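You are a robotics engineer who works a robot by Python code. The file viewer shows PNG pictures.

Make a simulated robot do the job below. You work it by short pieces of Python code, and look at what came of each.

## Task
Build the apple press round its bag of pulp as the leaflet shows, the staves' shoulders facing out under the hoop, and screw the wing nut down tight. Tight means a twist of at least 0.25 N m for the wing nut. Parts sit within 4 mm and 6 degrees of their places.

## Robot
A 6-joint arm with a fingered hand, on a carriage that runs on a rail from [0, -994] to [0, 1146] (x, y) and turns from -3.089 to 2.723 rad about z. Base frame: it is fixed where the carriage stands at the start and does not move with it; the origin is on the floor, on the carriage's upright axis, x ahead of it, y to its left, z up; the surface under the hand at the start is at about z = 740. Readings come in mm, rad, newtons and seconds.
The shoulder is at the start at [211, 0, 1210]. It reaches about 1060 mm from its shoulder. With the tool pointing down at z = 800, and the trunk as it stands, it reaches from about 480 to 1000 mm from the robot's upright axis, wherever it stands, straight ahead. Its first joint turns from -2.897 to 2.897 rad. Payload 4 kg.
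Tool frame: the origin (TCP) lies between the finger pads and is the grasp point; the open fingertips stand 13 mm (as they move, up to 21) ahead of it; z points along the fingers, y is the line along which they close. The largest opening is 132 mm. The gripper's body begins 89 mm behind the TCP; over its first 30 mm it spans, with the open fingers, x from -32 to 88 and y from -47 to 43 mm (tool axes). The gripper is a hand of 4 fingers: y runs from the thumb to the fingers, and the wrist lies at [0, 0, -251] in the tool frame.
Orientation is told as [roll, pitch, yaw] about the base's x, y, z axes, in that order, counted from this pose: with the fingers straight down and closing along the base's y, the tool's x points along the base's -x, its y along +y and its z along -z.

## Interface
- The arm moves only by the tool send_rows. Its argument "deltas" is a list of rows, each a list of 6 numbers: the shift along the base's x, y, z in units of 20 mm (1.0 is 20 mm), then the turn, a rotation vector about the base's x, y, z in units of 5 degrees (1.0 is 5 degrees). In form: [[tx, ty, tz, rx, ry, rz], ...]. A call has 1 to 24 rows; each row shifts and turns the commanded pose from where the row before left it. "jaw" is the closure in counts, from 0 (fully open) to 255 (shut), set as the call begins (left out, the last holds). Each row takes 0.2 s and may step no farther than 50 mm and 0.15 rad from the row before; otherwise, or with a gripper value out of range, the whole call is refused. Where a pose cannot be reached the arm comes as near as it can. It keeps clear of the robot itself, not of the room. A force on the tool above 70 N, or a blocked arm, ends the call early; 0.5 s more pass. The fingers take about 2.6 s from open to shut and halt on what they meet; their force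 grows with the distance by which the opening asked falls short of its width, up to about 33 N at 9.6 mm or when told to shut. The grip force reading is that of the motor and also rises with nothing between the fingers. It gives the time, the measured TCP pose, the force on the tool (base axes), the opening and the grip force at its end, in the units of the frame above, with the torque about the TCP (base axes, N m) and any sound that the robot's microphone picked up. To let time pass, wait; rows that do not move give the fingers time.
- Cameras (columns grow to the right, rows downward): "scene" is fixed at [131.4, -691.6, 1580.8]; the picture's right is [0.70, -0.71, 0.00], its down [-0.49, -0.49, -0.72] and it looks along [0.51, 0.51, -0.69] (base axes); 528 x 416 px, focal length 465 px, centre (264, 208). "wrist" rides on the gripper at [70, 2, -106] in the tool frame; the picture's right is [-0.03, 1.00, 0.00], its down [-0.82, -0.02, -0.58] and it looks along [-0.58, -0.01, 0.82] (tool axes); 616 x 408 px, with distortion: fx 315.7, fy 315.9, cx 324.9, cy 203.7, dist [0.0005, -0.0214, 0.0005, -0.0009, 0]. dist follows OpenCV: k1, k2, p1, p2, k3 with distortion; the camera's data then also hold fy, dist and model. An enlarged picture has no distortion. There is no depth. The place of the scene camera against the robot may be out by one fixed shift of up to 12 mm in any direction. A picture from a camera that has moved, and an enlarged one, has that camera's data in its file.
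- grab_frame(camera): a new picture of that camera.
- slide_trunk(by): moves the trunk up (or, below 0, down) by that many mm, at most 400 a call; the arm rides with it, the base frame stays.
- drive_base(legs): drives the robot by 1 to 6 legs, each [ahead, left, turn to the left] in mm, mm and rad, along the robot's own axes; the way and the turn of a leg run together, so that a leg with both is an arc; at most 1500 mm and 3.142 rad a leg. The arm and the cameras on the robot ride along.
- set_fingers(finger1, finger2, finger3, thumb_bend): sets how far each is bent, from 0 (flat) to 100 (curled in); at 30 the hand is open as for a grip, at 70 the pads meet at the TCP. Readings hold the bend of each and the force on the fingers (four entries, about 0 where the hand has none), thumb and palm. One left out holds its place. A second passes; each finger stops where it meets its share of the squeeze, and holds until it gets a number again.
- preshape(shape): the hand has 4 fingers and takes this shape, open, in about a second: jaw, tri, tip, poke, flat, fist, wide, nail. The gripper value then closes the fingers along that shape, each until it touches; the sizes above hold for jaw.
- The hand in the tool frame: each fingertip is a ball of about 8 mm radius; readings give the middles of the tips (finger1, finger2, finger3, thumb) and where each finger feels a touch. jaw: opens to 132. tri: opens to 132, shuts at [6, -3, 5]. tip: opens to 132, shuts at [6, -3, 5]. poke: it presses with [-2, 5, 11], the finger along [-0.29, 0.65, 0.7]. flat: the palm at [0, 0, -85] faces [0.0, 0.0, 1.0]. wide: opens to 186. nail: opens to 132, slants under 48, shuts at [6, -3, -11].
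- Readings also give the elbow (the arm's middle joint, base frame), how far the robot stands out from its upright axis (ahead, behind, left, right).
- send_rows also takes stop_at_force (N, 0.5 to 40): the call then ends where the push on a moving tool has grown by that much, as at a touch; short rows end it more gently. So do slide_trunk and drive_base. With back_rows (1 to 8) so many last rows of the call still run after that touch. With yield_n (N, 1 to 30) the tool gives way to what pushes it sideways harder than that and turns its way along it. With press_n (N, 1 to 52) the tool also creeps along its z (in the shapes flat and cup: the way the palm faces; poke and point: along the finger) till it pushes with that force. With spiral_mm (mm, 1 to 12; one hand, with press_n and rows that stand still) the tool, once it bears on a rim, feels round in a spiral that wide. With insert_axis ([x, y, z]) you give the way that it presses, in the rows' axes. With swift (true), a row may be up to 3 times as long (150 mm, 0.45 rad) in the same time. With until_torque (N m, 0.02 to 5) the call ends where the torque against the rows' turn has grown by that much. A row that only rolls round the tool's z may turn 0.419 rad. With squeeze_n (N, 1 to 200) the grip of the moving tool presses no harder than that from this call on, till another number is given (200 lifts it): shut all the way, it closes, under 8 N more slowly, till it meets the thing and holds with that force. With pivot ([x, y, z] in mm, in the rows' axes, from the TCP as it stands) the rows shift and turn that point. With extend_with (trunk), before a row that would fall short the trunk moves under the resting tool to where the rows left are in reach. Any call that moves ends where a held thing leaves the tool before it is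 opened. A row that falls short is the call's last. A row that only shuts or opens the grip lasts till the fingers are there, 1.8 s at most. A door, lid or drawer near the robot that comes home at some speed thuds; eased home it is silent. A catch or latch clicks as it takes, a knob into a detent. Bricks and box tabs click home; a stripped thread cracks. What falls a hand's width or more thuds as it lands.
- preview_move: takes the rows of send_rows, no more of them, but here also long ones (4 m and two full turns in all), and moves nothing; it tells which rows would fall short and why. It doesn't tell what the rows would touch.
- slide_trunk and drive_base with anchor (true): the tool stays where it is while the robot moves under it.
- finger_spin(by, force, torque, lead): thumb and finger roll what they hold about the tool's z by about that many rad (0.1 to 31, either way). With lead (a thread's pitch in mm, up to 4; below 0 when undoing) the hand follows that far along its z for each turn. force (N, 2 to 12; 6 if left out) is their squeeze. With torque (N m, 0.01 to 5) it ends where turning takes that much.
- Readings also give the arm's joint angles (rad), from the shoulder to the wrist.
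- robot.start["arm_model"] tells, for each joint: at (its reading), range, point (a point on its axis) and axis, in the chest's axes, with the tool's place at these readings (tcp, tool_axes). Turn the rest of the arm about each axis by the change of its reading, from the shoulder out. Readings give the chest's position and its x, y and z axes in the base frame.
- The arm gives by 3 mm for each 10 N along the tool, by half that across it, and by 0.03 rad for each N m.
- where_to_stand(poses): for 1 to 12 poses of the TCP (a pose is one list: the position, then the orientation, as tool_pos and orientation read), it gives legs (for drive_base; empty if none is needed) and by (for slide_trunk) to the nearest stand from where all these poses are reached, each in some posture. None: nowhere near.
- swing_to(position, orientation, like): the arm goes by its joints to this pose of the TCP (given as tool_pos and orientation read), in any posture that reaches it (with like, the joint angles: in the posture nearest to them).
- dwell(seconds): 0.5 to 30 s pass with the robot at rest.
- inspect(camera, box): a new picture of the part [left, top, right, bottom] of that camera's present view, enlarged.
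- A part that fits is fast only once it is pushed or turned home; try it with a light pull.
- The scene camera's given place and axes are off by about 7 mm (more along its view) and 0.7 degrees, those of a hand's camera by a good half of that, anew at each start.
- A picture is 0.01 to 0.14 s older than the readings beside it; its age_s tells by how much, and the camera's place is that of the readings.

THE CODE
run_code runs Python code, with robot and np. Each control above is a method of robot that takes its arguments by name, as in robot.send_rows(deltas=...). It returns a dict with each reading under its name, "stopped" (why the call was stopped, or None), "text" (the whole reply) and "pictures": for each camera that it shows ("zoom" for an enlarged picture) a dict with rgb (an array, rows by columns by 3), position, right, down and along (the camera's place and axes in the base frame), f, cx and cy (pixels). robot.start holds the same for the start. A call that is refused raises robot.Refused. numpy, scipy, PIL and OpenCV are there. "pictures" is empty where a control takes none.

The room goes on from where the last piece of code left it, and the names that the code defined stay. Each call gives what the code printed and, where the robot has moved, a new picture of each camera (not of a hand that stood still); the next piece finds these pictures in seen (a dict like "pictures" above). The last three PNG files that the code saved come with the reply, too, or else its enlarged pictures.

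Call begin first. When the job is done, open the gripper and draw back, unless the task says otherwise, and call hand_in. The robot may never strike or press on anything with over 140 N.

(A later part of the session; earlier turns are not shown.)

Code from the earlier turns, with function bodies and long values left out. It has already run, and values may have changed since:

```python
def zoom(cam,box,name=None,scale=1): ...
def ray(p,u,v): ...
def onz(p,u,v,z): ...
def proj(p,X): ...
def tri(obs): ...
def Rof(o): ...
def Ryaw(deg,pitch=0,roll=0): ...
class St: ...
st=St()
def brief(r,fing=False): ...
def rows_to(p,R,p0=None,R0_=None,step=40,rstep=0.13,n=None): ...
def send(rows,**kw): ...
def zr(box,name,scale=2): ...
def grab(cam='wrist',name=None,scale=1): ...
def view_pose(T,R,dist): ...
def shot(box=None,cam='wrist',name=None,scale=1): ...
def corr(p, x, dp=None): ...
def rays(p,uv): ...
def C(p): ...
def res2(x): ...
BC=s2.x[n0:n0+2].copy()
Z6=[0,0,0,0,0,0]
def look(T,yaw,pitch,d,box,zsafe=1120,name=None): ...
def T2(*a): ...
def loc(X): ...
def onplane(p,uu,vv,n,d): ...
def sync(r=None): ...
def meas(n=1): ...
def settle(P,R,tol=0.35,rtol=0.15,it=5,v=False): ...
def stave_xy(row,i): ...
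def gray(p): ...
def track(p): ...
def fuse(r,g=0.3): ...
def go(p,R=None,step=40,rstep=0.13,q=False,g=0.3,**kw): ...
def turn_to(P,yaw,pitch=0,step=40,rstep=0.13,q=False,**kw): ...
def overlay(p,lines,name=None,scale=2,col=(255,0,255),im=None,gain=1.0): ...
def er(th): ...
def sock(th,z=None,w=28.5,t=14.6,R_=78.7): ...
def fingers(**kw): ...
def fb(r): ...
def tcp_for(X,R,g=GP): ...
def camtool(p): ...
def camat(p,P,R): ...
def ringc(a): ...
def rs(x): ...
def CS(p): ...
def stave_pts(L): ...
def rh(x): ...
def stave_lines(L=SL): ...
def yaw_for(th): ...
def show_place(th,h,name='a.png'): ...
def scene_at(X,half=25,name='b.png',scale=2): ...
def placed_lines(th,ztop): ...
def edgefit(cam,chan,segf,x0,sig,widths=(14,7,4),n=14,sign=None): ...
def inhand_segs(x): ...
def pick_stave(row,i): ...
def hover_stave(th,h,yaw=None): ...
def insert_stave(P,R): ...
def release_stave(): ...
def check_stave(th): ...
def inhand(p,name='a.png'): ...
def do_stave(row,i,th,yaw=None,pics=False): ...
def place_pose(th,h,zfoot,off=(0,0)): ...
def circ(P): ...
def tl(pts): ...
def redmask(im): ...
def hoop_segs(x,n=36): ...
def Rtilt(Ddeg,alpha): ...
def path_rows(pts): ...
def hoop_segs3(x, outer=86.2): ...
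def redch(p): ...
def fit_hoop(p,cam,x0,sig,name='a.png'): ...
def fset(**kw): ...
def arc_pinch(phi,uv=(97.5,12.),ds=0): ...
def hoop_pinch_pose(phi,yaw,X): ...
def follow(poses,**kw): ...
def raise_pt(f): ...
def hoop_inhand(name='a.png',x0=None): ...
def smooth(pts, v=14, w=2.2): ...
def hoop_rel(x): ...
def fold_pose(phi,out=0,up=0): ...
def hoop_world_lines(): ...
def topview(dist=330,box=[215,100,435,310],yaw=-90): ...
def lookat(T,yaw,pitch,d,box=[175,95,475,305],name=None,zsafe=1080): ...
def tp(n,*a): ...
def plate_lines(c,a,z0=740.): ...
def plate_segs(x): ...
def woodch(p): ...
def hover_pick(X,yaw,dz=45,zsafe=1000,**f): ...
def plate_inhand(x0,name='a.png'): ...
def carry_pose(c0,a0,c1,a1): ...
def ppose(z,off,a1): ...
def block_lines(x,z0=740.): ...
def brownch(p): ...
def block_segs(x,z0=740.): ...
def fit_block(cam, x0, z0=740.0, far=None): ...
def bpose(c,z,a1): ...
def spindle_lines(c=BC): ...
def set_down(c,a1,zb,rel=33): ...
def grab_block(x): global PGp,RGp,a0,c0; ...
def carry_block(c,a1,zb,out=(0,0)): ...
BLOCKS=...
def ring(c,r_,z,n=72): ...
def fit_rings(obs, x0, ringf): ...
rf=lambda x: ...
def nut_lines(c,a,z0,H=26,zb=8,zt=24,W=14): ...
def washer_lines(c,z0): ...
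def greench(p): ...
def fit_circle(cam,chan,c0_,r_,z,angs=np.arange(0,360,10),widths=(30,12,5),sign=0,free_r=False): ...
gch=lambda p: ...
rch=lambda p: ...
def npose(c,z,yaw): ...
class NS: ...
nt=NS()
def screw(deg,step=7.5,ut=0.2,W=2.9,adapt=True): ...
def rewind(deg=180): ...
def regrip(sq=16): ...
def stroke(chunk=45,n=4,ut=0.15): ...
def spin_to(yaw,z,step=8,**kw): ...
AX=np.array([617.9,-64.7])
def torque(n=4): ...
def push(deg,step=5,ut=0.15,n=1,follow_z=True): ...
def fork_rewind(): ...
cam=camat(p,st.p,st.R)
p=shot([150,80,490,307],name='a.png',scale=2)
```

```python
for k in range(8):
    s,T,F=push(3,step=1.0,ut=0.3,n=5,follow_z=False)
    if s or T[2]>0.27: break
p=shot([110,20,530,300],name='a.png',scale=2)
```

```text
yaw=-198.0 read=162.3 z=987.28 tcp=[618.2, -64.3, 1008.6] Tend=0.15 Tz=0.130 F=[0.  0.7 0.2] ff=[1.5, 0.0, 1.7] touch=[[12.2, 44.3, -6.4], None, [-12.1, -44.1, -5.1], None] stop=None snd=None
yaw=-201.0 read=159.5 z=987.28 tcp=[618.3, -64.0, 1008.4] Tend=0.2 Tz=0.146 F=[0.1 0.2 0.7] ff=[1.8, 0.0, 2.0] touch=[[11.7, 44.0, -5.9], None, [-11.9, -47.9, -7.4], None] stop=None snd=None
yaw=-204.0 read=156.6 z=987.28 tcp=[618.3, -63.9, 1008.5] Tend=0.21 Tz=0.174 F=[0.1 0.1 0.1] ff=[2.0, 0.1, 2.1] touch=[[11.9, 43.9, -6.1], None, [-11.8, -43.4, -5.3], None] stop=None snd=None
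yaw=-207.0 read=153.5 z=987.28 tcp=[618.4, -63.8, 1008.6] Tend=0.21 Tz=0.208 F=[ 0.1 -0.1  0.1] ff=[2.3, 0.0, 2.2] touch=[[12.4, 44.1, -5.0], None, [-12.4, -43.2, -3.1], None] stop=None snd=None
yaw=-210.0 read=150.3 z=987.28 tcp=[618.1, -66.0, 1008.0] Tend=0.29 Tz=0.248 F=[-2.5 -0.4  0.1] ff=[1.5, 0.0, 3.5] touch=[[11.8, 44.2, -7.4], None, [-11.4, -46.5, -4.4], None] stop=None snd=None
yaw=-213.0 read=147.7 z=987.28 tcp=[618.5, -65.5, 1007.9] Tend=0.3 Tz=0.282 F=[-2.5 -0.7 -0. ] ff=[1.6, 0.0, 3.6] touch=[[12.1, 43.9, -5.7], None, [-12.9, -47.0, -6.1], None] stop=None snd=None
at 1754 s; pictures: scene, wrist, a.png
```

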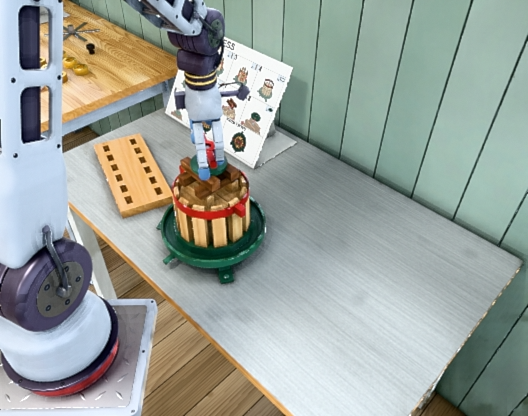

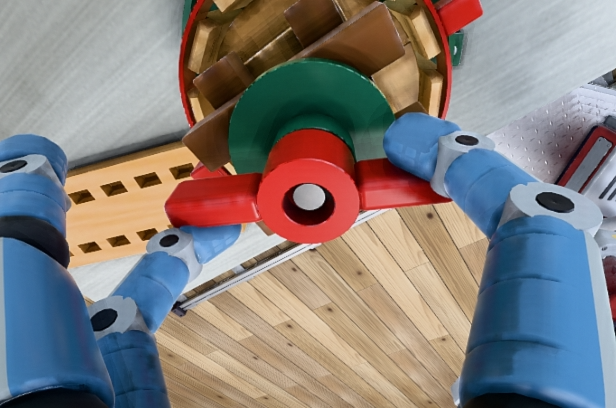

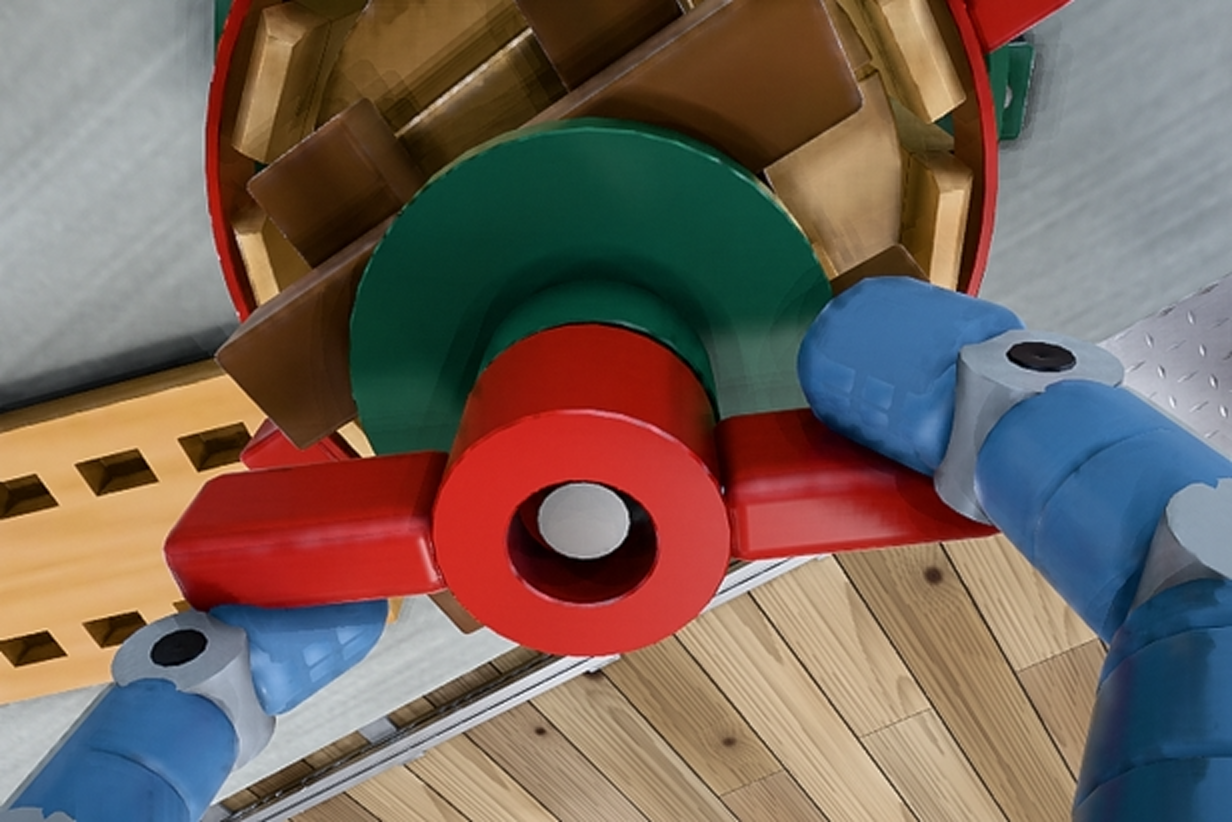

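```python
cam=C(p); overlay(cam,BLOCKS,'b.png')
for k in range(4):
    s,T,F=push(3,step=1.0,ut=0.3,n=6,follow_z=False)
    if s or T[2]>0.385: break
p=shot([110,20,530,300]); overlay(C(p),BLOCKS,'a.png')
```

```text
yaw=-216.0 read=144.8 z=987.28 tcp=[617.4, -65.3, 1009.5] Tend=0.29 Tz=0.255 F=[0.3 1.2 0. ] ff=[2.8, 0.0, 3.2] touch=[[12.1, 43.4, -4.6], None, [-12.0, -44.3, -4.2], None] stop=None snd=None
yaw=-219.0 read=141.9 z=987.28 tcp=[617.7, -65.8, 1008.0] Tend=0.38 Tz=0.373 F=[-2.3 -0.8  0.1] ff=[3.1, 0.0, 4.2] touch=[[12.0, 42.9, -4.6], None, [-12.2, -46.6, -4.9], None] stop=None snd=None
yaw=-222.0 read=138.7 z=987.28 tcp=[617.7, -65.5, 1008.0] Tend=0.44 Tz=0.397 F=[-1.7 -1.7  0. ] ff=[3.7, 0.1, 4.2] touch=[[12.0, 42.7, -5.4], None, [-11.5, -45.8, -4.9], None] stop=None snd=None
at 1767 s; pictures: scene, wrist, b.png, a.png
```

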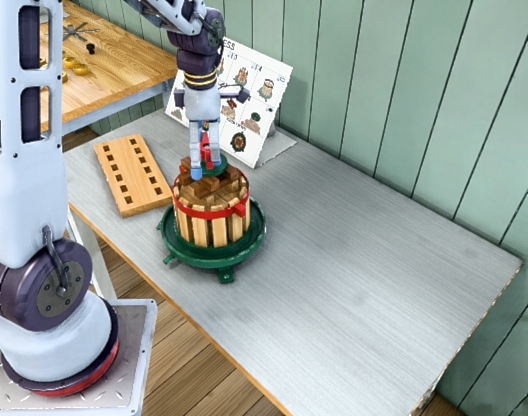

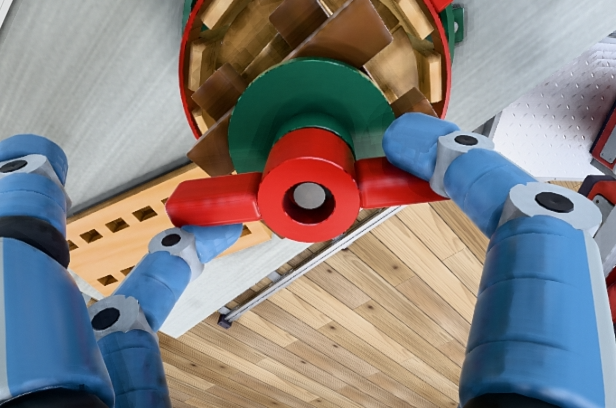

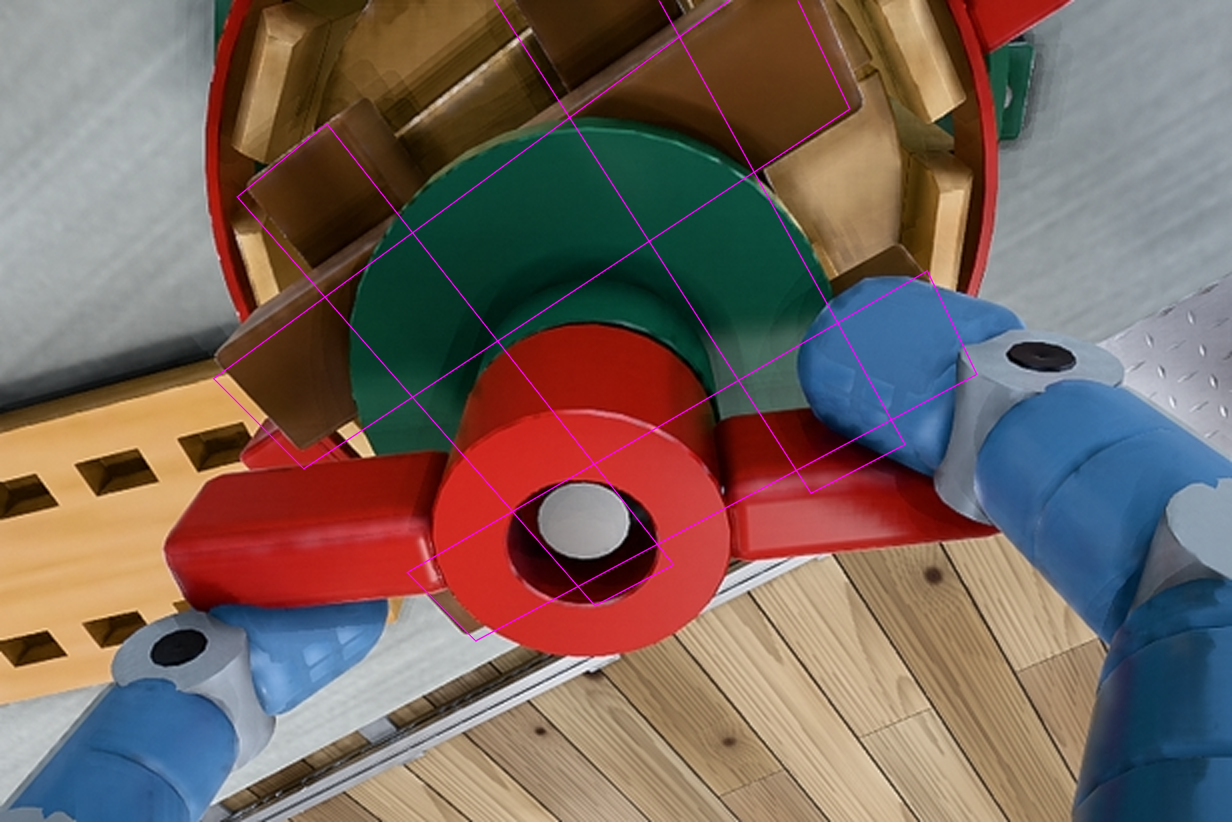

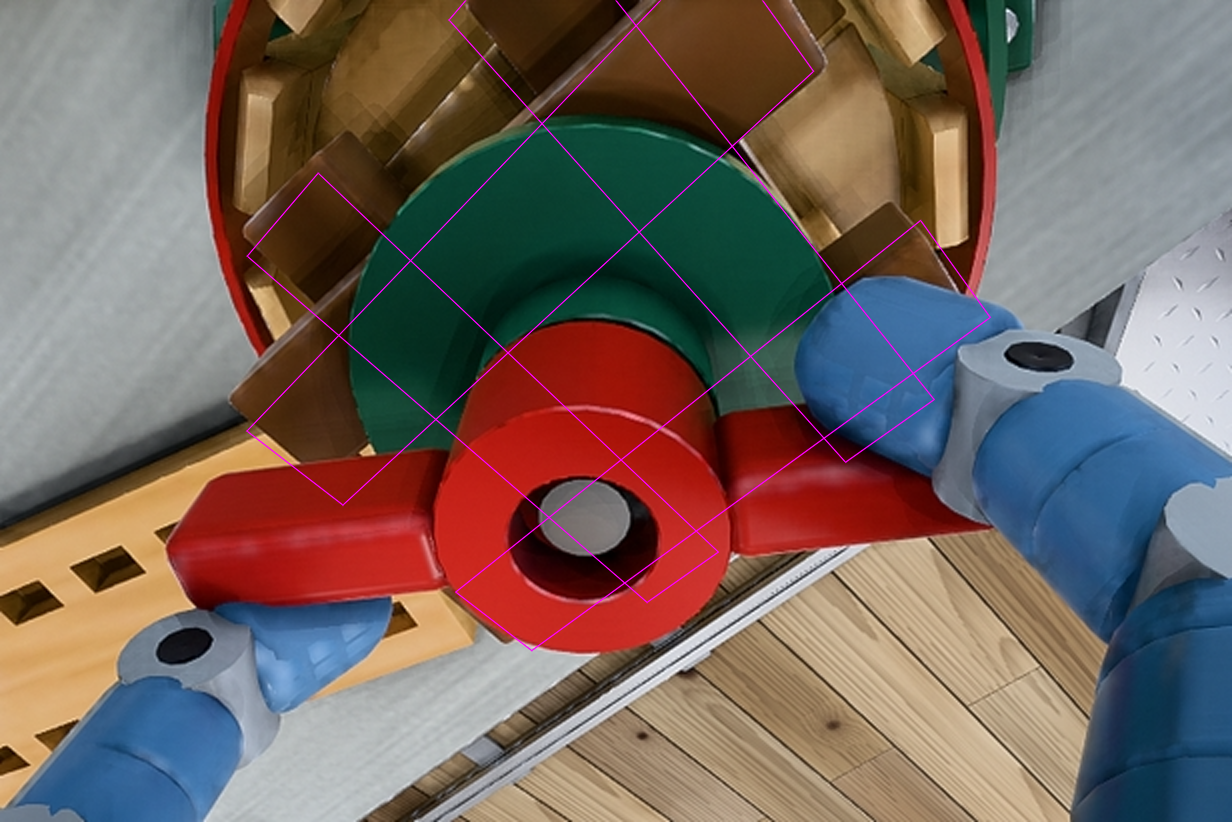

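```python
r=spin_to(st.yaw+12,nt.z+21.5,step=3); T,F,r=torque(2); print(T,F)
r=go(np.r_[AX,nt.z+21.5+35],step=8,g=0.3); r=go(np.r_[AX,1110],step=25,g=0.3)
fingers(finger1=14,thumb_bend=14,finger2=30,finger3=30)
r=spin_to(-90,1120)
p=topview(dist=300,box=[200,90,450,320],yaw=-90)
TV2=p
overlay(C(p),BLOCKS+[ring(BC,6.1,1007.3)],'a.png')
```

```text
[0. 0. 0.] [-0.1 -0.2  0.3]
t=1770.6 pos=[ 617.2  -65.4 1043.6] ori=[ -0.1   0.3 142.3] F=[0.3, 0.0, -0.3] T=[0.02, 0.01, 0.02] w=112.3 gf=0.1 stop=None
t=1771.5 pos=[ 618.   -66.4 1110. ] ori=[  0.1  -0.2 142.4] F=[-0.5, 0.2, 0.4] T=[-0.01, -0.04, -0.02] w=112.3 gf=0.0 stop=None
at 1779 s; pictures: scene, wrist, a.png
```

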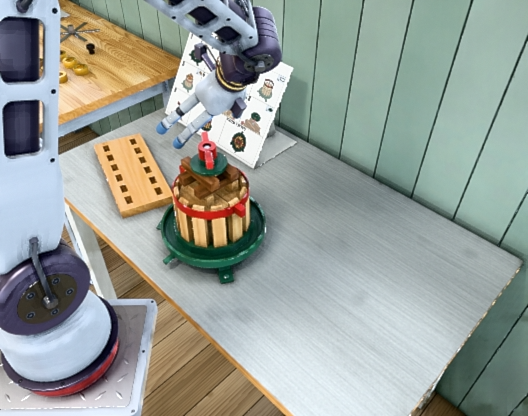

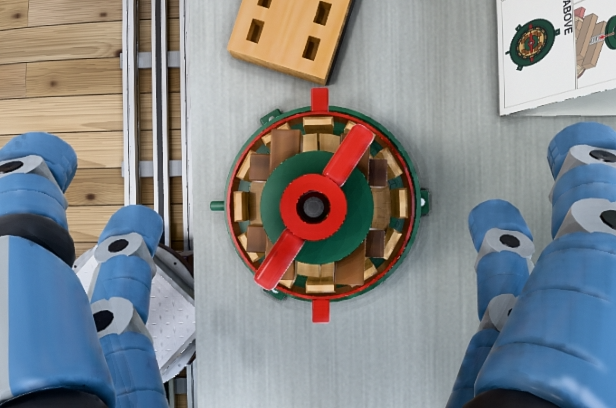

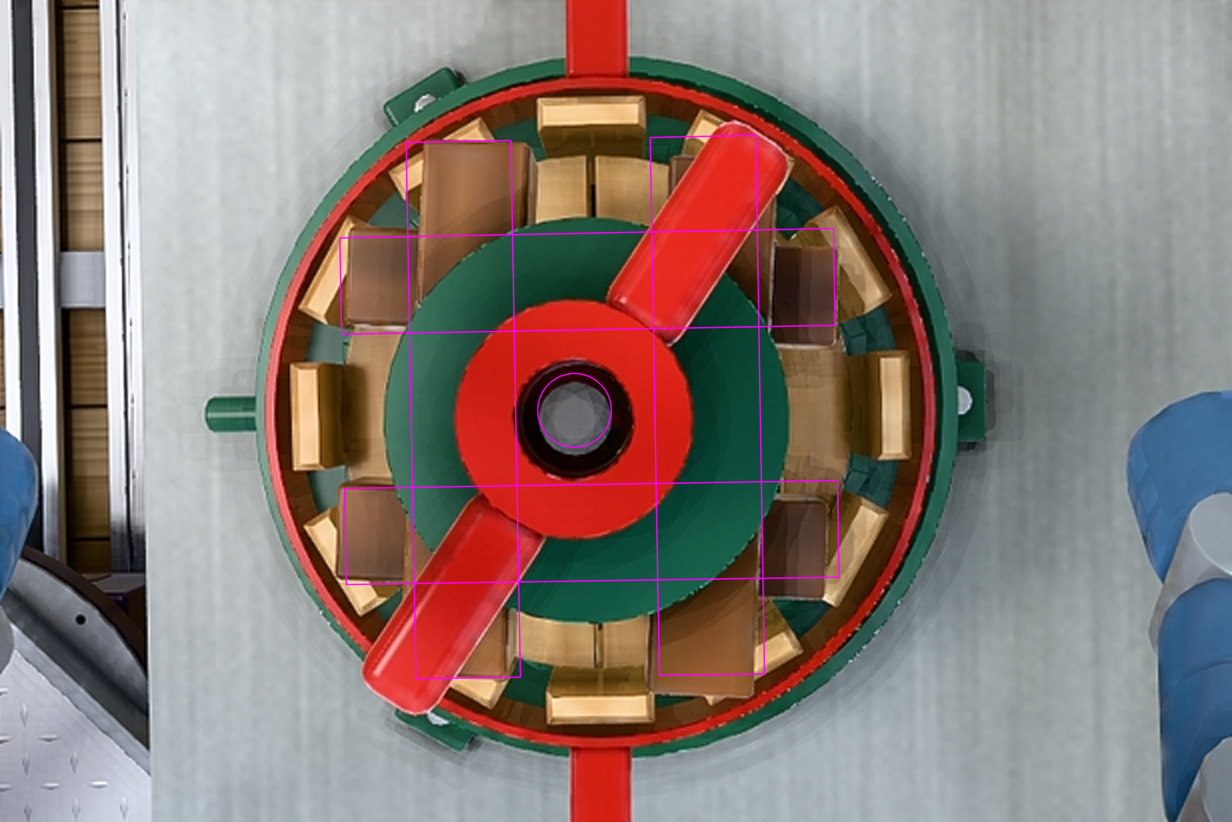

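```python
cam=C(TV2)
ref=onz(cam,575/2,417/2,1007.3)[:2]
def rel(u_,v_,z): return onz(cam,u_/2,v_/2,z)[:2]-ref
def blk(name,A_,B_,z,nom,a_nom):
    A_=np.mean([rel(*q_,z) for q_ in A_],0); B_=np.mean([rel(*q_,z) for q_ in B_],0); c=(A_+B_)/2; d=B_-A_
    print(name,'off',np.round(c-nom,1),'len',round(np.linalg.norm(d),1),'ang',round((np.degrees(np.arctan2(d[1],d[0]))-a_nom+90)%180-90,1))
blk('L1',[(351,228),(345,322)],[(835,249),(834,346)],943.5,[0,28],0)
blk('L2',[(341,482),(338,577)],[(829,497),(826,599)],943.5,[0,-28],0)
blk('U2',[(424,142),(528,145)],[(404,673),(508,677)],964,[-25,0],90)
blk('U1',[(671,156),(775,160)],[(651,692),(754,697)],964,[25,0],90)
d=rel(762,140,1009)-rel(392,697,1009); wing=np.degrees(np.arctan2(d[1],d[0])); print('wing',wing)
go([st.p[0],st.p[1],1130],q=True)
turn_to(np.r_[AX,1110],wing-86-16,0,q=True)
fset(finger1=14,finger3=14,finger2=52,thumb_bend=52); r=fset(finger1=14,finger3=14,finger2=52,thumb_bend=52)
r=go(np.r_[AX,1045],step=12,g=0.5)
p=shot([150,50,490,277]); overlay(camat(p,st.p,st.R),nut_lines(AX,wing,987.2),'a.png')
```

```text
L1 off [ 0.8 -0. ] len 108.3 ang -3.7
L2 off [-1.9 -0.1] len 108.8 ang -3.1
U2 off [0.6 1.2] len 108.8 ang -3.2
U1 off [ 0.9 -3.1] len 109.5 ang -3.1
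wing 55.40253502419473
   bend=[14.0, 45.0, 15.0, 30.0] ff=[0.0, 0.0, 0.1, 0.0, 0.0, 0.0] tips=[[17.6, 89.7, -3.0], [-17.6, 49.4, 8.5], [-17.8, -89.7, -2.9], [18.6, -71.8, 6.3]] touch=None F=[0.2, -0.3, -0.1] T=[-0.01, 0.05, 0.04] gf=0.1
   bend=[14.0, 52.0, 15.0, 34.0] ff=[0.0, 0.1, 0.0, 0.0, 0.0, 0.0] tips=[[17.6, 89.7, -3.0], [-17.9, 37.2, 4.8], [-17.8, -89.7, -2.9], [18.9, -54.2, 8.7]] touch=None F=[0.1, 0.4, 1.2] T=[-0.01, 0.01, 0.0] gf=0.1
t=1787.3 pos=[ 616.7  -65.4 1043.9] ori=[  0.1  -0.1 -46.8] F=[0.5, -0.1, -0.5] T=[0.05, -0.06, 0.0] w=110.5 gf=0.1 stop=None
at 1788 s; pictures: scene, wrist, a.png
```

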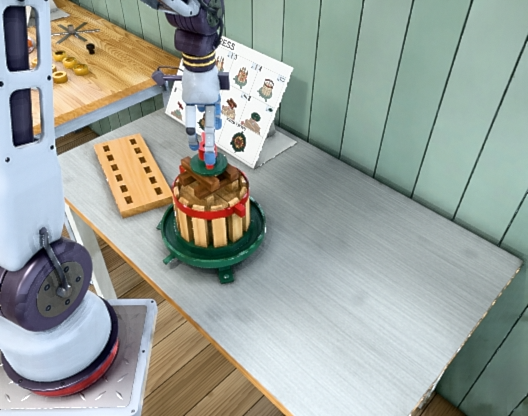

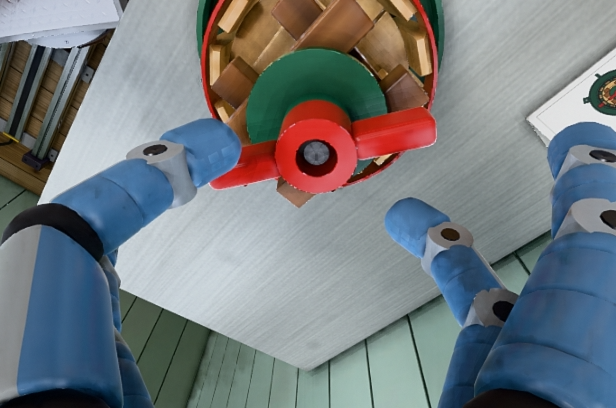

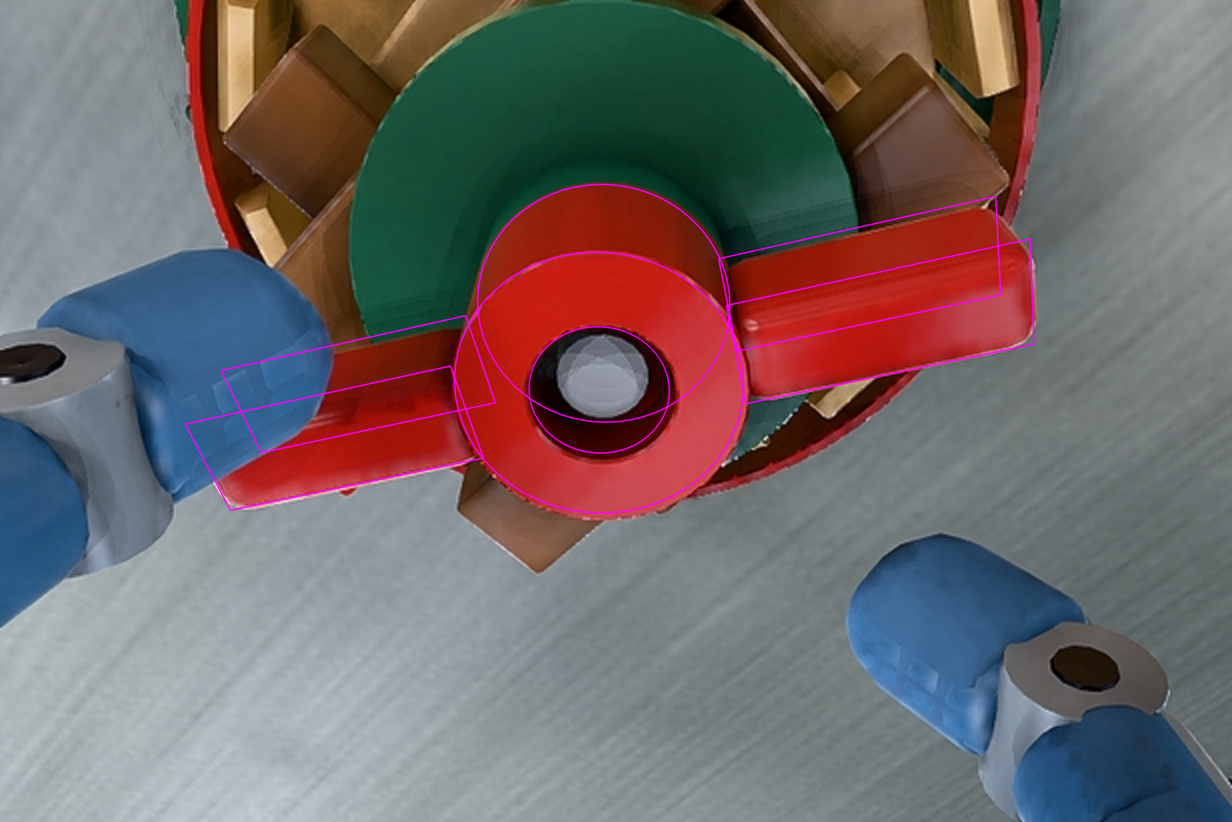

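```python
r=robot.dwell(seconds=0.5); fb(r)
r=go(np.r_[AX,nt.z+21.5],step=4,stop_at_force=3,g=0.3); assert not r['stopped']
s,T,F=push(-10,step=2,ut=0.5,n=1,follow_z=False)
for k in range(14):
    s,T,F=push(-4,step=1.0,ut=0.6,n=2,follow_z=False)
    if s or abs(T[2])>0.7: break
p=shot([110,20,530,300]); overlay(C(p),BLOCKS,'a.png')
```

```text
bend=[14.0, 52.0, 15.0, 51.0] ff=[0.0, 0.0, 0.0, 0.0, 0.1, 0.1] tips=[[17.6, 89.7, -3.0], [-17.9, 37.2, 4.8], [-17.8, -89.7, -2.9], [17.7, -34.1, 3.6]] touch=None F=[0.2, 1.0, -0.1] T=[0.02, -0.02, 0.0] gf=0.1
t=1790.6 pos=[ 618.4  -65.7 1009.7] ori=[  0.1  -0.1 -46.8] F=[-0.3, 1.2, 0.8] T=[0.01, 0.03, 0.01] w=109.1 gf=0.0 stop=None
yaw=-36.6 read=-36.6 z=987.28 tcp=[617.8, -64.3, 1008.0] Tend=0.0 Tz=0.010 F=[-0.1 -0.1 -0.2] ff=[0.0, 0.0, 0.1] touch=None stop=None snd=None
yaw=-32.6 read=-32.8 z=987.28 tcp=[617.8, -64.8, 1007.9] Tend=0.02 Tz=-0.025 F=[-0.  -0.   0.1] ff=[0.0, 0.1, 0.0] touch=None stop=None snd=None
yaw=-28.6 read=-28.6 z=987.28 tcp=[619.0, -63.8, 1008.0] Tend=-0.06 Tz=-0.120 F=[-1.5  1.   0.2] ff=[0.0, 0.4, 0.0] touch=[None, [-11.3, 46.8, -7.1], None, [12.6, -44.2, -5.5]] stop=None snd=None
yaw=-24.6 read=-25.1 z=987.28 tcp=[618.4, -65.7, 1006.8] Tend=-0.34 Tz=-0.280 F=[-0.5 -0.2  0.2] ff=[0.0, 3.1, 0.0] touch=[None, [-12.1, 47.1, -4.2], None, [12.3, -42.1, -4.9]] stop=None snd=None
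yaw=-20.6 read=-21.2 z=987.28 tcp=[618.0, -65.4, 1007.1] Tend=-0.28 Tz=-0.240 F=[ 2.1 -1.1  0.1] ff=[0.1, 4.0, 0.0] touch=[None, [-12.2, 46.2, -5.0], None, [12.7, -43.4, -5.6]] stop=None snd=None
yaw=-16.6 read=-17.2 z=987.28 tcp=[618.3, -65.6, 1007.1] Tend=-0.22 Tz=-0.205 F=[-0.1 -0.2  0. ] ff=[0.0, 2.3, 0.0] touch=[None, [-11.9, 45.4, -5.4], None, [12.0, -42.7, -5.1]] stop=None snd=None
yaw=-12.6 read=-13.1 z=987.28 tcp=[618.8, -62.9, 1009.0] Tend=-0.16 Tz=-0.155 F=[-2.2 -1.   0. ] ff=[0.0, 1.2, 0.1] touch=[None, [-11.6, 47.6, -6.0], None, [12.5, -43.1, -5.1]] stop=None snd=None
yaw=-8.6 read=-8.9 z=987.28 tcp=[618.5, -63.3, 1009.3] Tend=-0.11 Tz=-0.140 F=[-0.3 -0.2 -0.3] ff=[0.0, 1.4, 0.0] touch=[None, [-12.6, 47.8, -4.5], None, [11.6, -42.1, -5.1]] stop=None snd=None
yaw=-4.6 read=-4.7 z=987.28 tcp=[619.0, -63.7, 1010.1] Tend=-0.13 Tz=-0.110 F=[-0.6  0.   0.1] ff=[0.0, 0.9, 0.0] touch=[None, [-12.6, 43.7, -6.7], None, [12.6, -42.3, -5.4]] stop=None snd=None
yaw=-0.6 read=-0.5 z=987.28 tcp=[617.6, -65.3, 1008.7] Tend=-0.11 Tz=-0.035 F=[ 0.6 -0.4  0. ] ff=[0.0, 0.6, 0.1] touch=[None, [-10.7, 42.9, -7.7], None, None] stop=None snd=None
yaw=3.4 read=3.5 z=987.28 tcp=[618.1, -65.4, 1008.8] Tend=-0.05 Tz=-0.060 F=[-0.  -0.2 -0. ] ff=[0.0, 0.7, 0.1] touch=[None, [-10.3, 47.5, -8.4], None, [10.8, -41.2, -6.5]] stop=None snd=None
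yaw=7.4 read=7.2 z=987.28 tcp=[618.1, -65.4, 1008.8] Tend=-0.07 Tz=-0.030 F=[-0.   0.4  0.2] ff=[0.1, 0.4, 0.0] touch=[None, None, None, [10.8, -43.3, -8.2]] stop=None snd=None
yaw=11.4 read=11.5 z=987.28 tcp=[618.2, -65.3, 1008.9] Tend=0.0 Tz=-0.055 F=[-0.3  0.  -0.3] ff=[0.1, 0.5, 0.0] touch=[None, None, None, [10.5, -41.0, -7.2]] stop=None snd=None
yaw=15.4 read=15.3 z=987.28 tcp=[617.9, -65.1, 1008.3] Tend=-0.03 Tz=-0.030 F=[ 0.1  0.3 -0. ] ff=[0.1, 0.7, 0.0] touch=[None, [-10.8, 47.6, -7.6], None, None] stop=None snd=None
yaw=19.4 read=19.6 z=987.28 tcp=[618.6, -64.7, 1008.3] Tend=-0.01 Tz=-0.030 F=[ 0.4 -0.   0.2] ff=[0.0, 0.7, 0.1] touch=[None, [-10.8, 45.0, -6.2], None, [11.0, -38.9, -7.3]] stop=None snd=None
at 1824 s; pictures: scene, wrist, a.png
```

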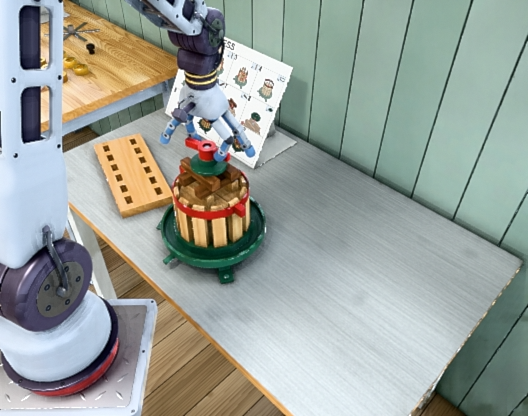

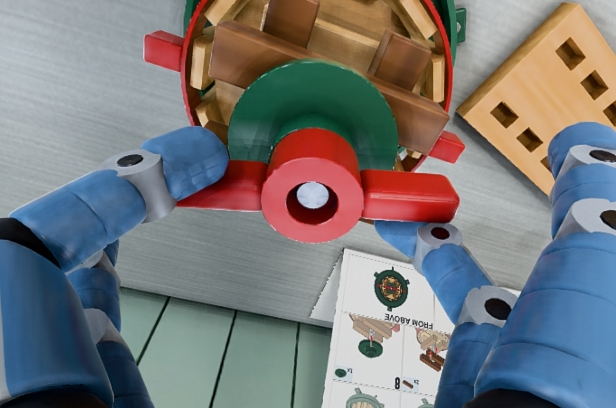

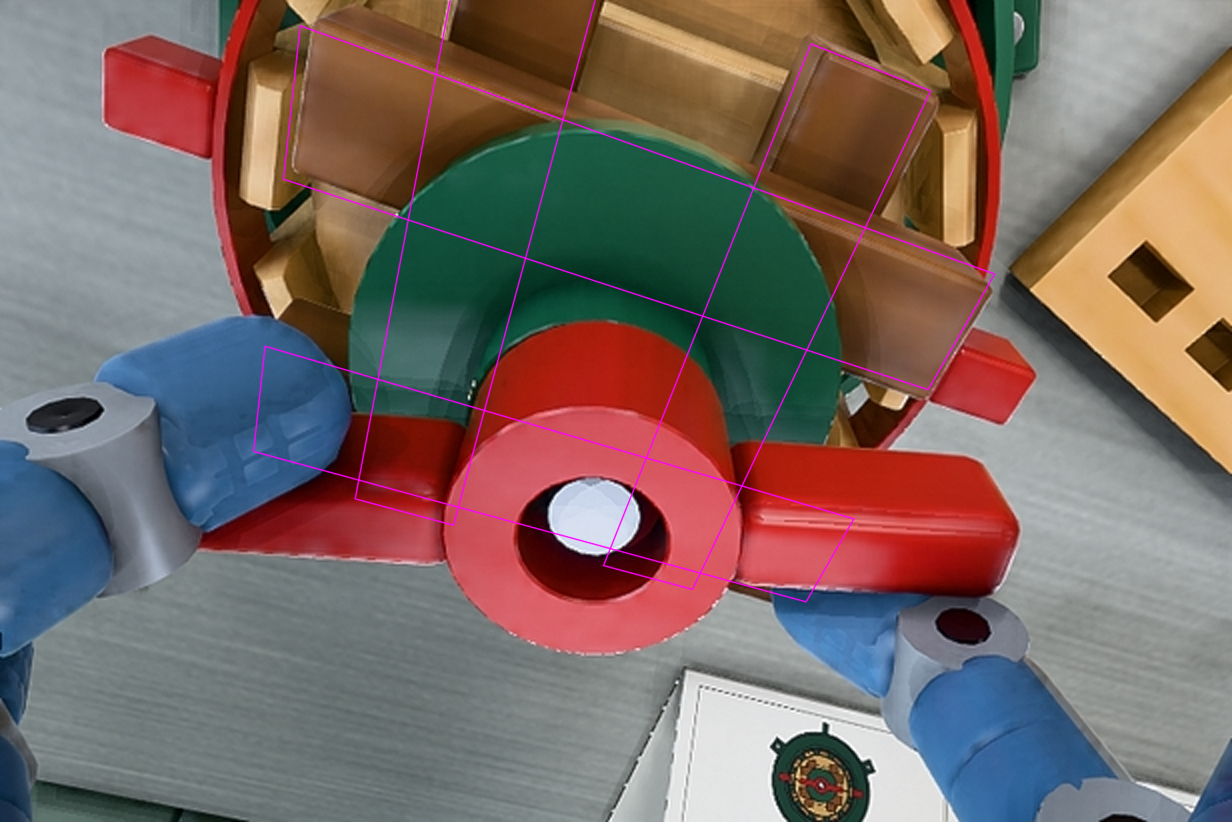

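```python
def leave(back):
    r=spin_to(st.yaw+back,nt.z+21.5,step=3)
    r=go(np.r_[AX,nt.z+21.5+35],step=8,g=0.3,q=True); r=go(np.r_[AX,1110],step=25,g=0.3,q=True)
    fingers(finger1=14,thumb_bend=14,finger2=30,finger3=30)
    r=spin_to(-90,1120)
    p=topview(dist=300,box=[225,112,425,298],yaw=-90)
    return p
TV3=leave(-12)
cam=C(TV3)
xh,inf=fit_circle(cam,rch(cam),BC,9.7,1013.5,sign=1,free_r=True,widths=(14,6,4)); print(np.round(xh,2),inf)
def BLr(c,a,z,ref): return block_lines([*(np.array(ref)+c),a,110,22,20.5],z)[:1]
def NOM(ref): return BLr([0,28],0,922.5,ref)+BLr([0,-28],0,922.5,ref)+BLr([25,0],90,943,ref)+BLr([-25,0],90,943,ref)+[ring(ref,6.1,1007.3),ring(ref,18.7,1013.5)]
overlay(cam,NOM(xh[:2]),'a.png',gain=1.2)
```

```text
[616.7 -65.    9.5] (36, 0.06)
at 1834 s; pictures: scene, wrist, a.png
```

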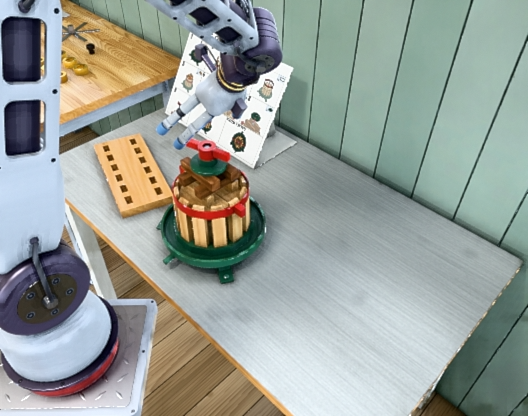

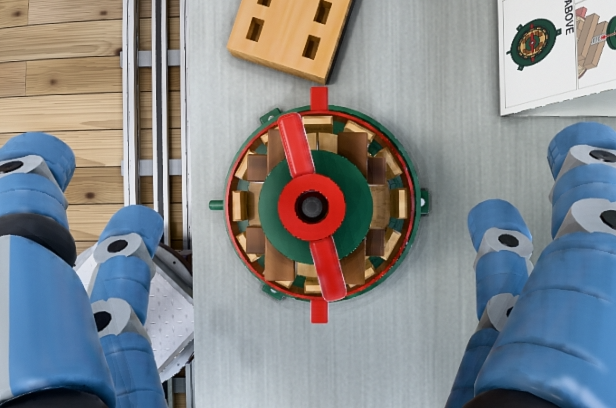

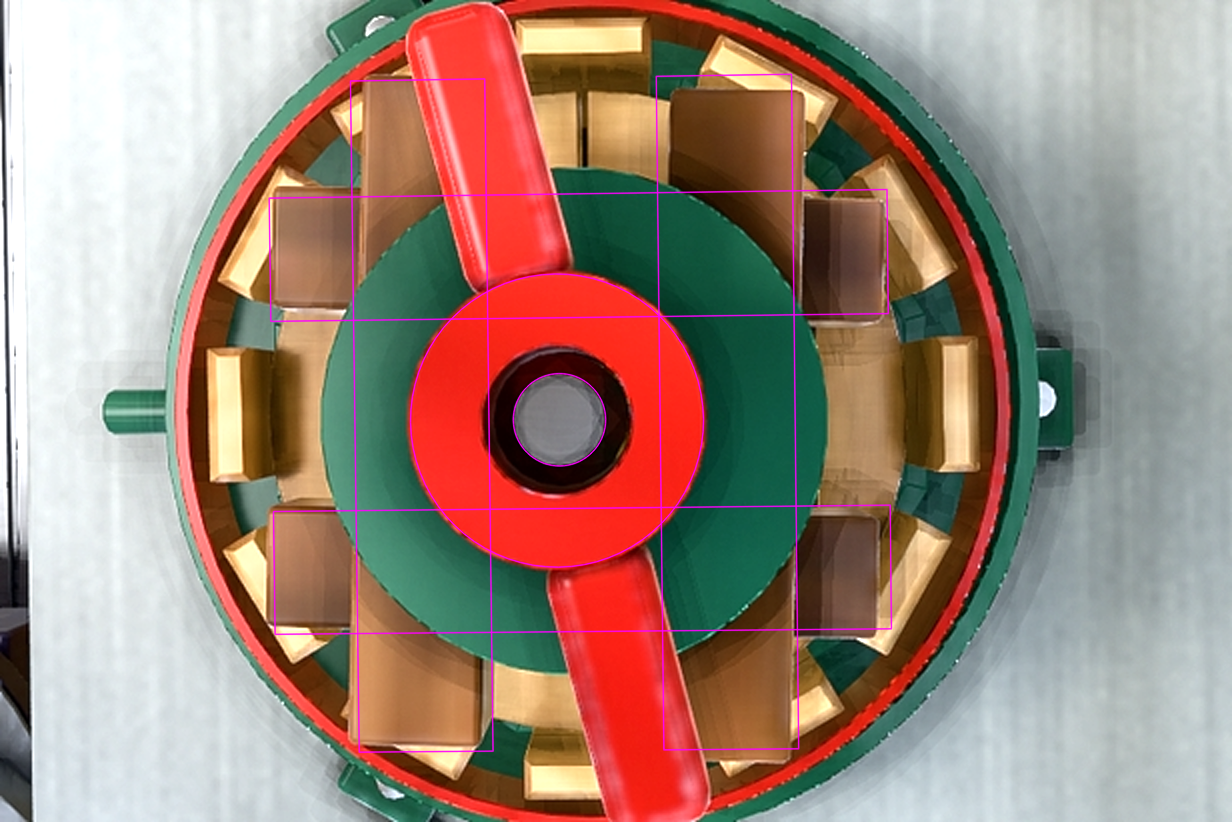

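```python
go([st.p[0],st.p[1],1130],q=True)
r=send([Z6]*10,jaw=230,squeeze_n=10); r=robot.dwell(seconds=1.0); fb(r)
R=Ryaw(-90,20); NP=np.array([18,0,4.5])
def tipat(y,z=955.5): return np.array([AX[0]+24.6,y,z])-R@NP
turn_to(tipat(-145,1090),-90,20,q=True); go(tipat(-145,1000),R,step=15,q=True)
r=go(tipat(-145),R,step=6,stop_at_force=2.5,g=0.5); assert not r['stopped']
r=go(tipat(-134),R,step=2,stop_at_force=2.5,g=0.3)
p=shot([200,10,450,177]); cam=camat(p,st.p,st.R); PB0=p
overlay(cam,NOM(AX),'a.png',gain=1.2); print(R@np.array([0,0,1]))
```

```text
bend=[66.0, 67.0, 67.0, 67.0] ff=[0.0, 0.1, 0.0, 0.0, 0.0, 0.0] tips=[[17.3, 14.1, 5.6], [-18.8, 13.7, 4.6], [-18.3, -14.1, 5.0], [18.7, -14.5, 6.1]] touch=None F=[0.3, 0.3, -0.8] T=[0.02, -0.04, 0.04] gf=0.1
t=1845.2 pos=[ 641.6 -163.2  953.7] ori=[  0.3  20.  -89.7] F=[-0.4, -0.1, -0.6] T=[-0.02, -0.03, -0.03] w=12.5 gf=0.0 stop=None
t=1846.8 pos=[ 641.4 -152.8  953.9] ori=[ -0.2  19.9 -90. ] F=[0.0, -0.2, 0.3] T=[0.02, 0.01, -0.02] w=12.5 gf=0.0 stop=None
[-0.   0.3 -0.9]
at 1847 s; pictures: scene, wrist, a.png
```

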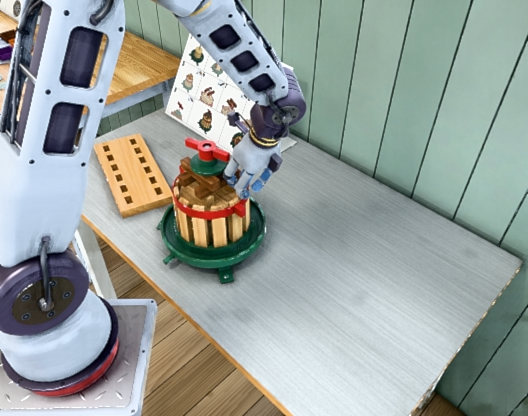

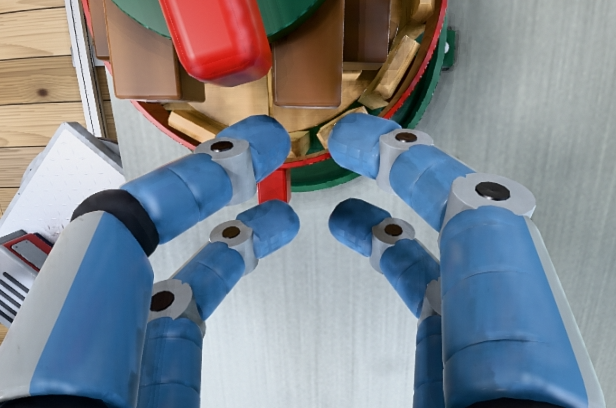

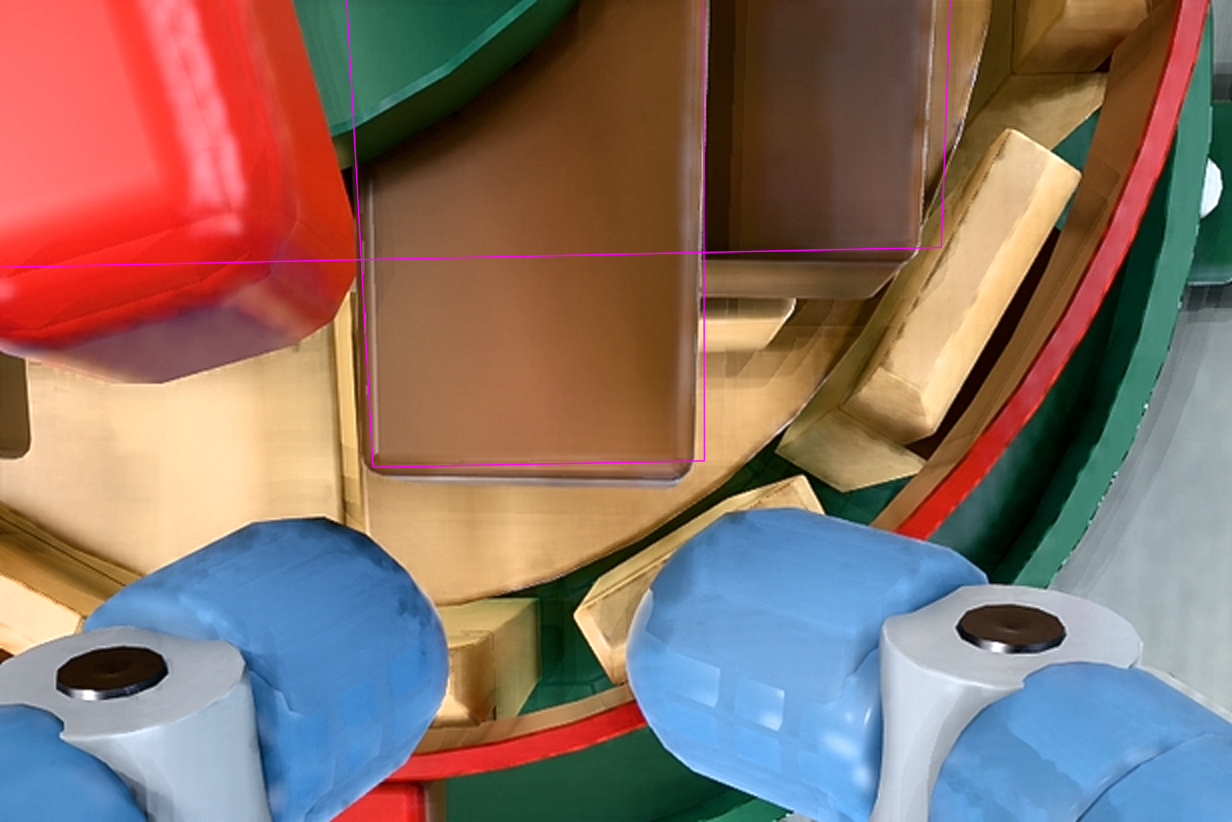

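```python
r=send([Z6]*3,jaw=255,squeeze_n=8); r=robot.dwell(seconds=1.0); fb(r)
y0=-134
for y in [-132,-131,-130,-129,-128,-127]:
    r=go(tipat(y),R,step=1,stop_at_force=8,g=0,q=True); s=r['stopped']
    r=robot.dwell(seconds=0.6); print(y,r['tool_pos'],r['mean force'],r['finger forces'],r.get('touch'))
    if s: break
r=go(tipat(-134),R,step=2,g=0.3)
p=shot([200,10,450,177]); cam=camat(p,st.p,st.R); PB1=p
overlay(cam,NOM(AX),'a.png',gain=1.2)
```

```text
bend=[71.0, 71.0, 71.0, 70.0] ff=[0.0, 0.0, 0.1, 0.0, 0.1, 0.1] tips=[[17.8, 5.7, 6.0], [-18.2, 5.8, 4.9], [-17.5, -5.5, 4.6], [19.3, -4.2, 5.8]] touch=None F=[0.1, -0.4, 0.3] T=[-0.04, -0.03, 0.01] gf=7.7
-132 [642.7, -151.3, 952.1] [-0.04, -0.03, -0.06] [0.0, 0.0, 0.1, 0.0, 0.0, 0.0] None
-131 [642.6, -150.5, 952.7] [-0.22, -0.34, -0.01] [0.0, 0.0, 0.0, 0.1, 0.0, 0.0] None
-130 [642.7, -149.7, 952.7] [0.15, 0.05, -0.05] [0.1, 0.1, 0.0, 0.0, 0.1, 0.1] None
-129 [643.3, -148.7, 951.5] [-0.38, -0.31, -0.04] [0.0, 0.0, 0.0, 0.0, 0.0, 0.0] None
-128 [644.0, -147.6, 952.6] [0.07, -1.46, 0.03] [0.1, 0.0, 0.0, 0.0, 0.0, 0.0] None
-127 [643.6, -147.3, 952.3] [0.2, -0.88, 0.17] [0.1, 0.1, 0.1, 0.0, 0.0, 0.0] None
t=1858.7 pos=[ 641.6 -152.2  952.8] ori=[ -0.1  19.9 -90. ] F=[-0.5, 0.0, -0.3] T=[-0.01, -0.02, 0.02] w=0.1 gf=7.9 stop=None
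at 1859 s; pictures: scene, wrist, a.png
```

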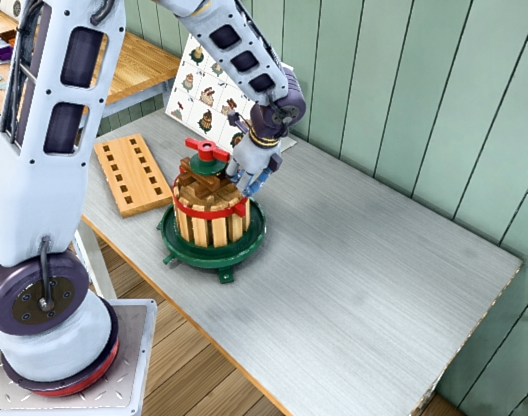

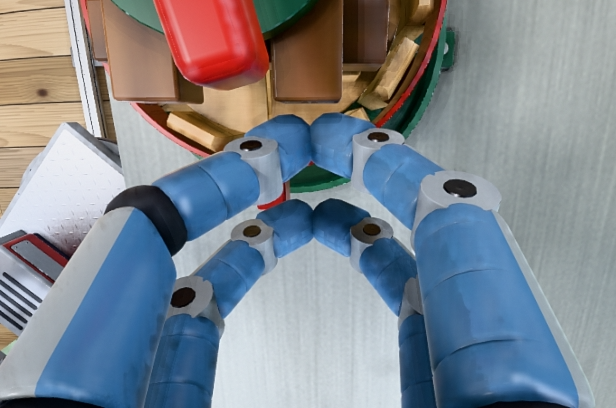

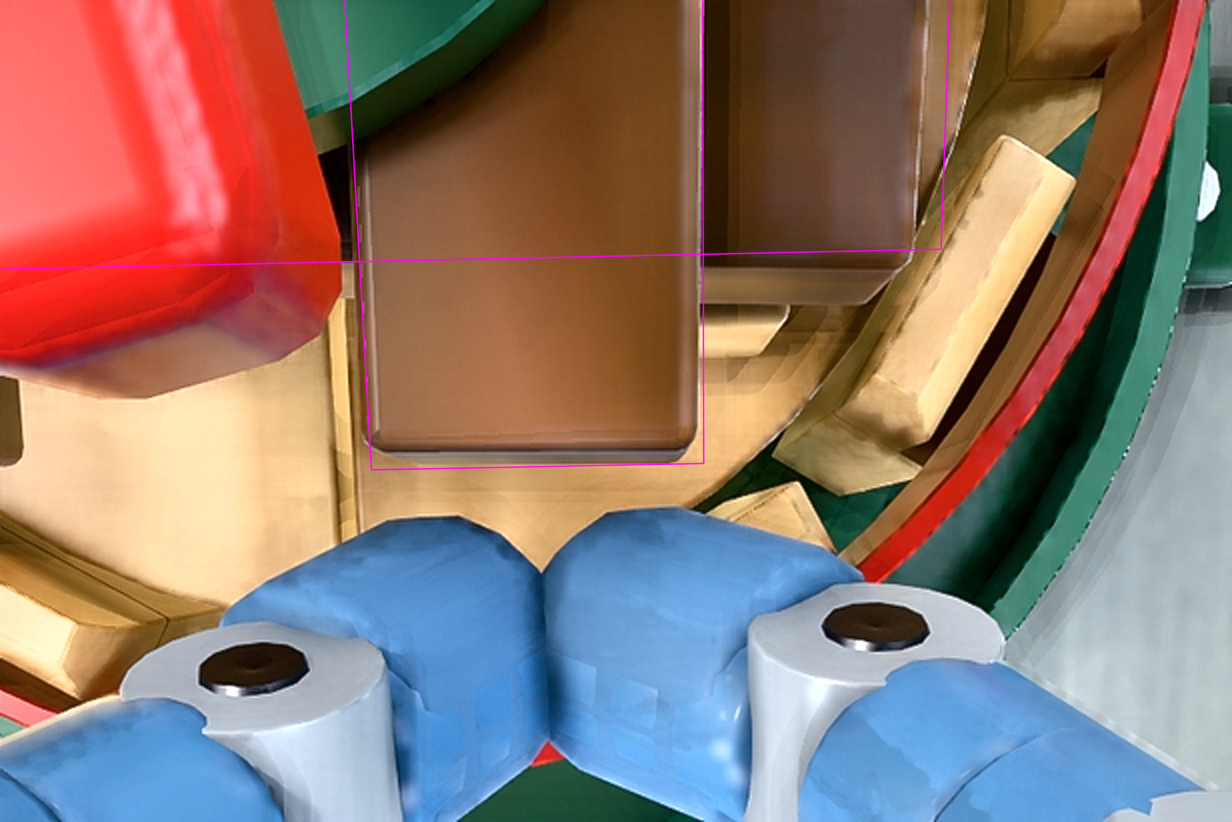

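```python
go(tipat(-150),R,step=6,q=True); go(tipat(-150,1090),R,step=20,q=True)
r=turn_to(np.r_[AX,1100],26,0,q=True)
for k in range(3): r=fset(finger1=52,finger3=52,finger2=14,thumb_bend=14) if k==2 else fingers(finger1=52,finger3=52,finger2=14,thumb_bend=14)
r=go(np.r_[AX,1045],step=12,g=0.5)
p=shot([150,50,490,277]); overlay(camat(p,st.p,st.R),nut_lines(AX,104.5,987.7),'a.png')
```

```text
bend=[52.0, 32.0, 52.0, 30.0] ff=[0.0, 0.0, 0.0, 0.0, 0.1, 0.0] tips=[[18.5, 37.0, 6.5], [-18.1, 70.2, 5.5], [-17.8, -38.2, 6.5], [19.4, -87.4, -1.6]] touch=None F=[0.5, -0.6, 0.2] T=[-0.01, 0.02, 0.0] gf=0.1
t=1871.6 pos=[ 617.1  -64.  1044.4] ori=[-0.2  0.1 25.8] F=[-0.5, -0.2, 1.0] T=[-0.01, -0.04, -0.01] w=118.1 gf=0.1 stop=None
at 1872 s; pictures: scene, wrist, a.png
```

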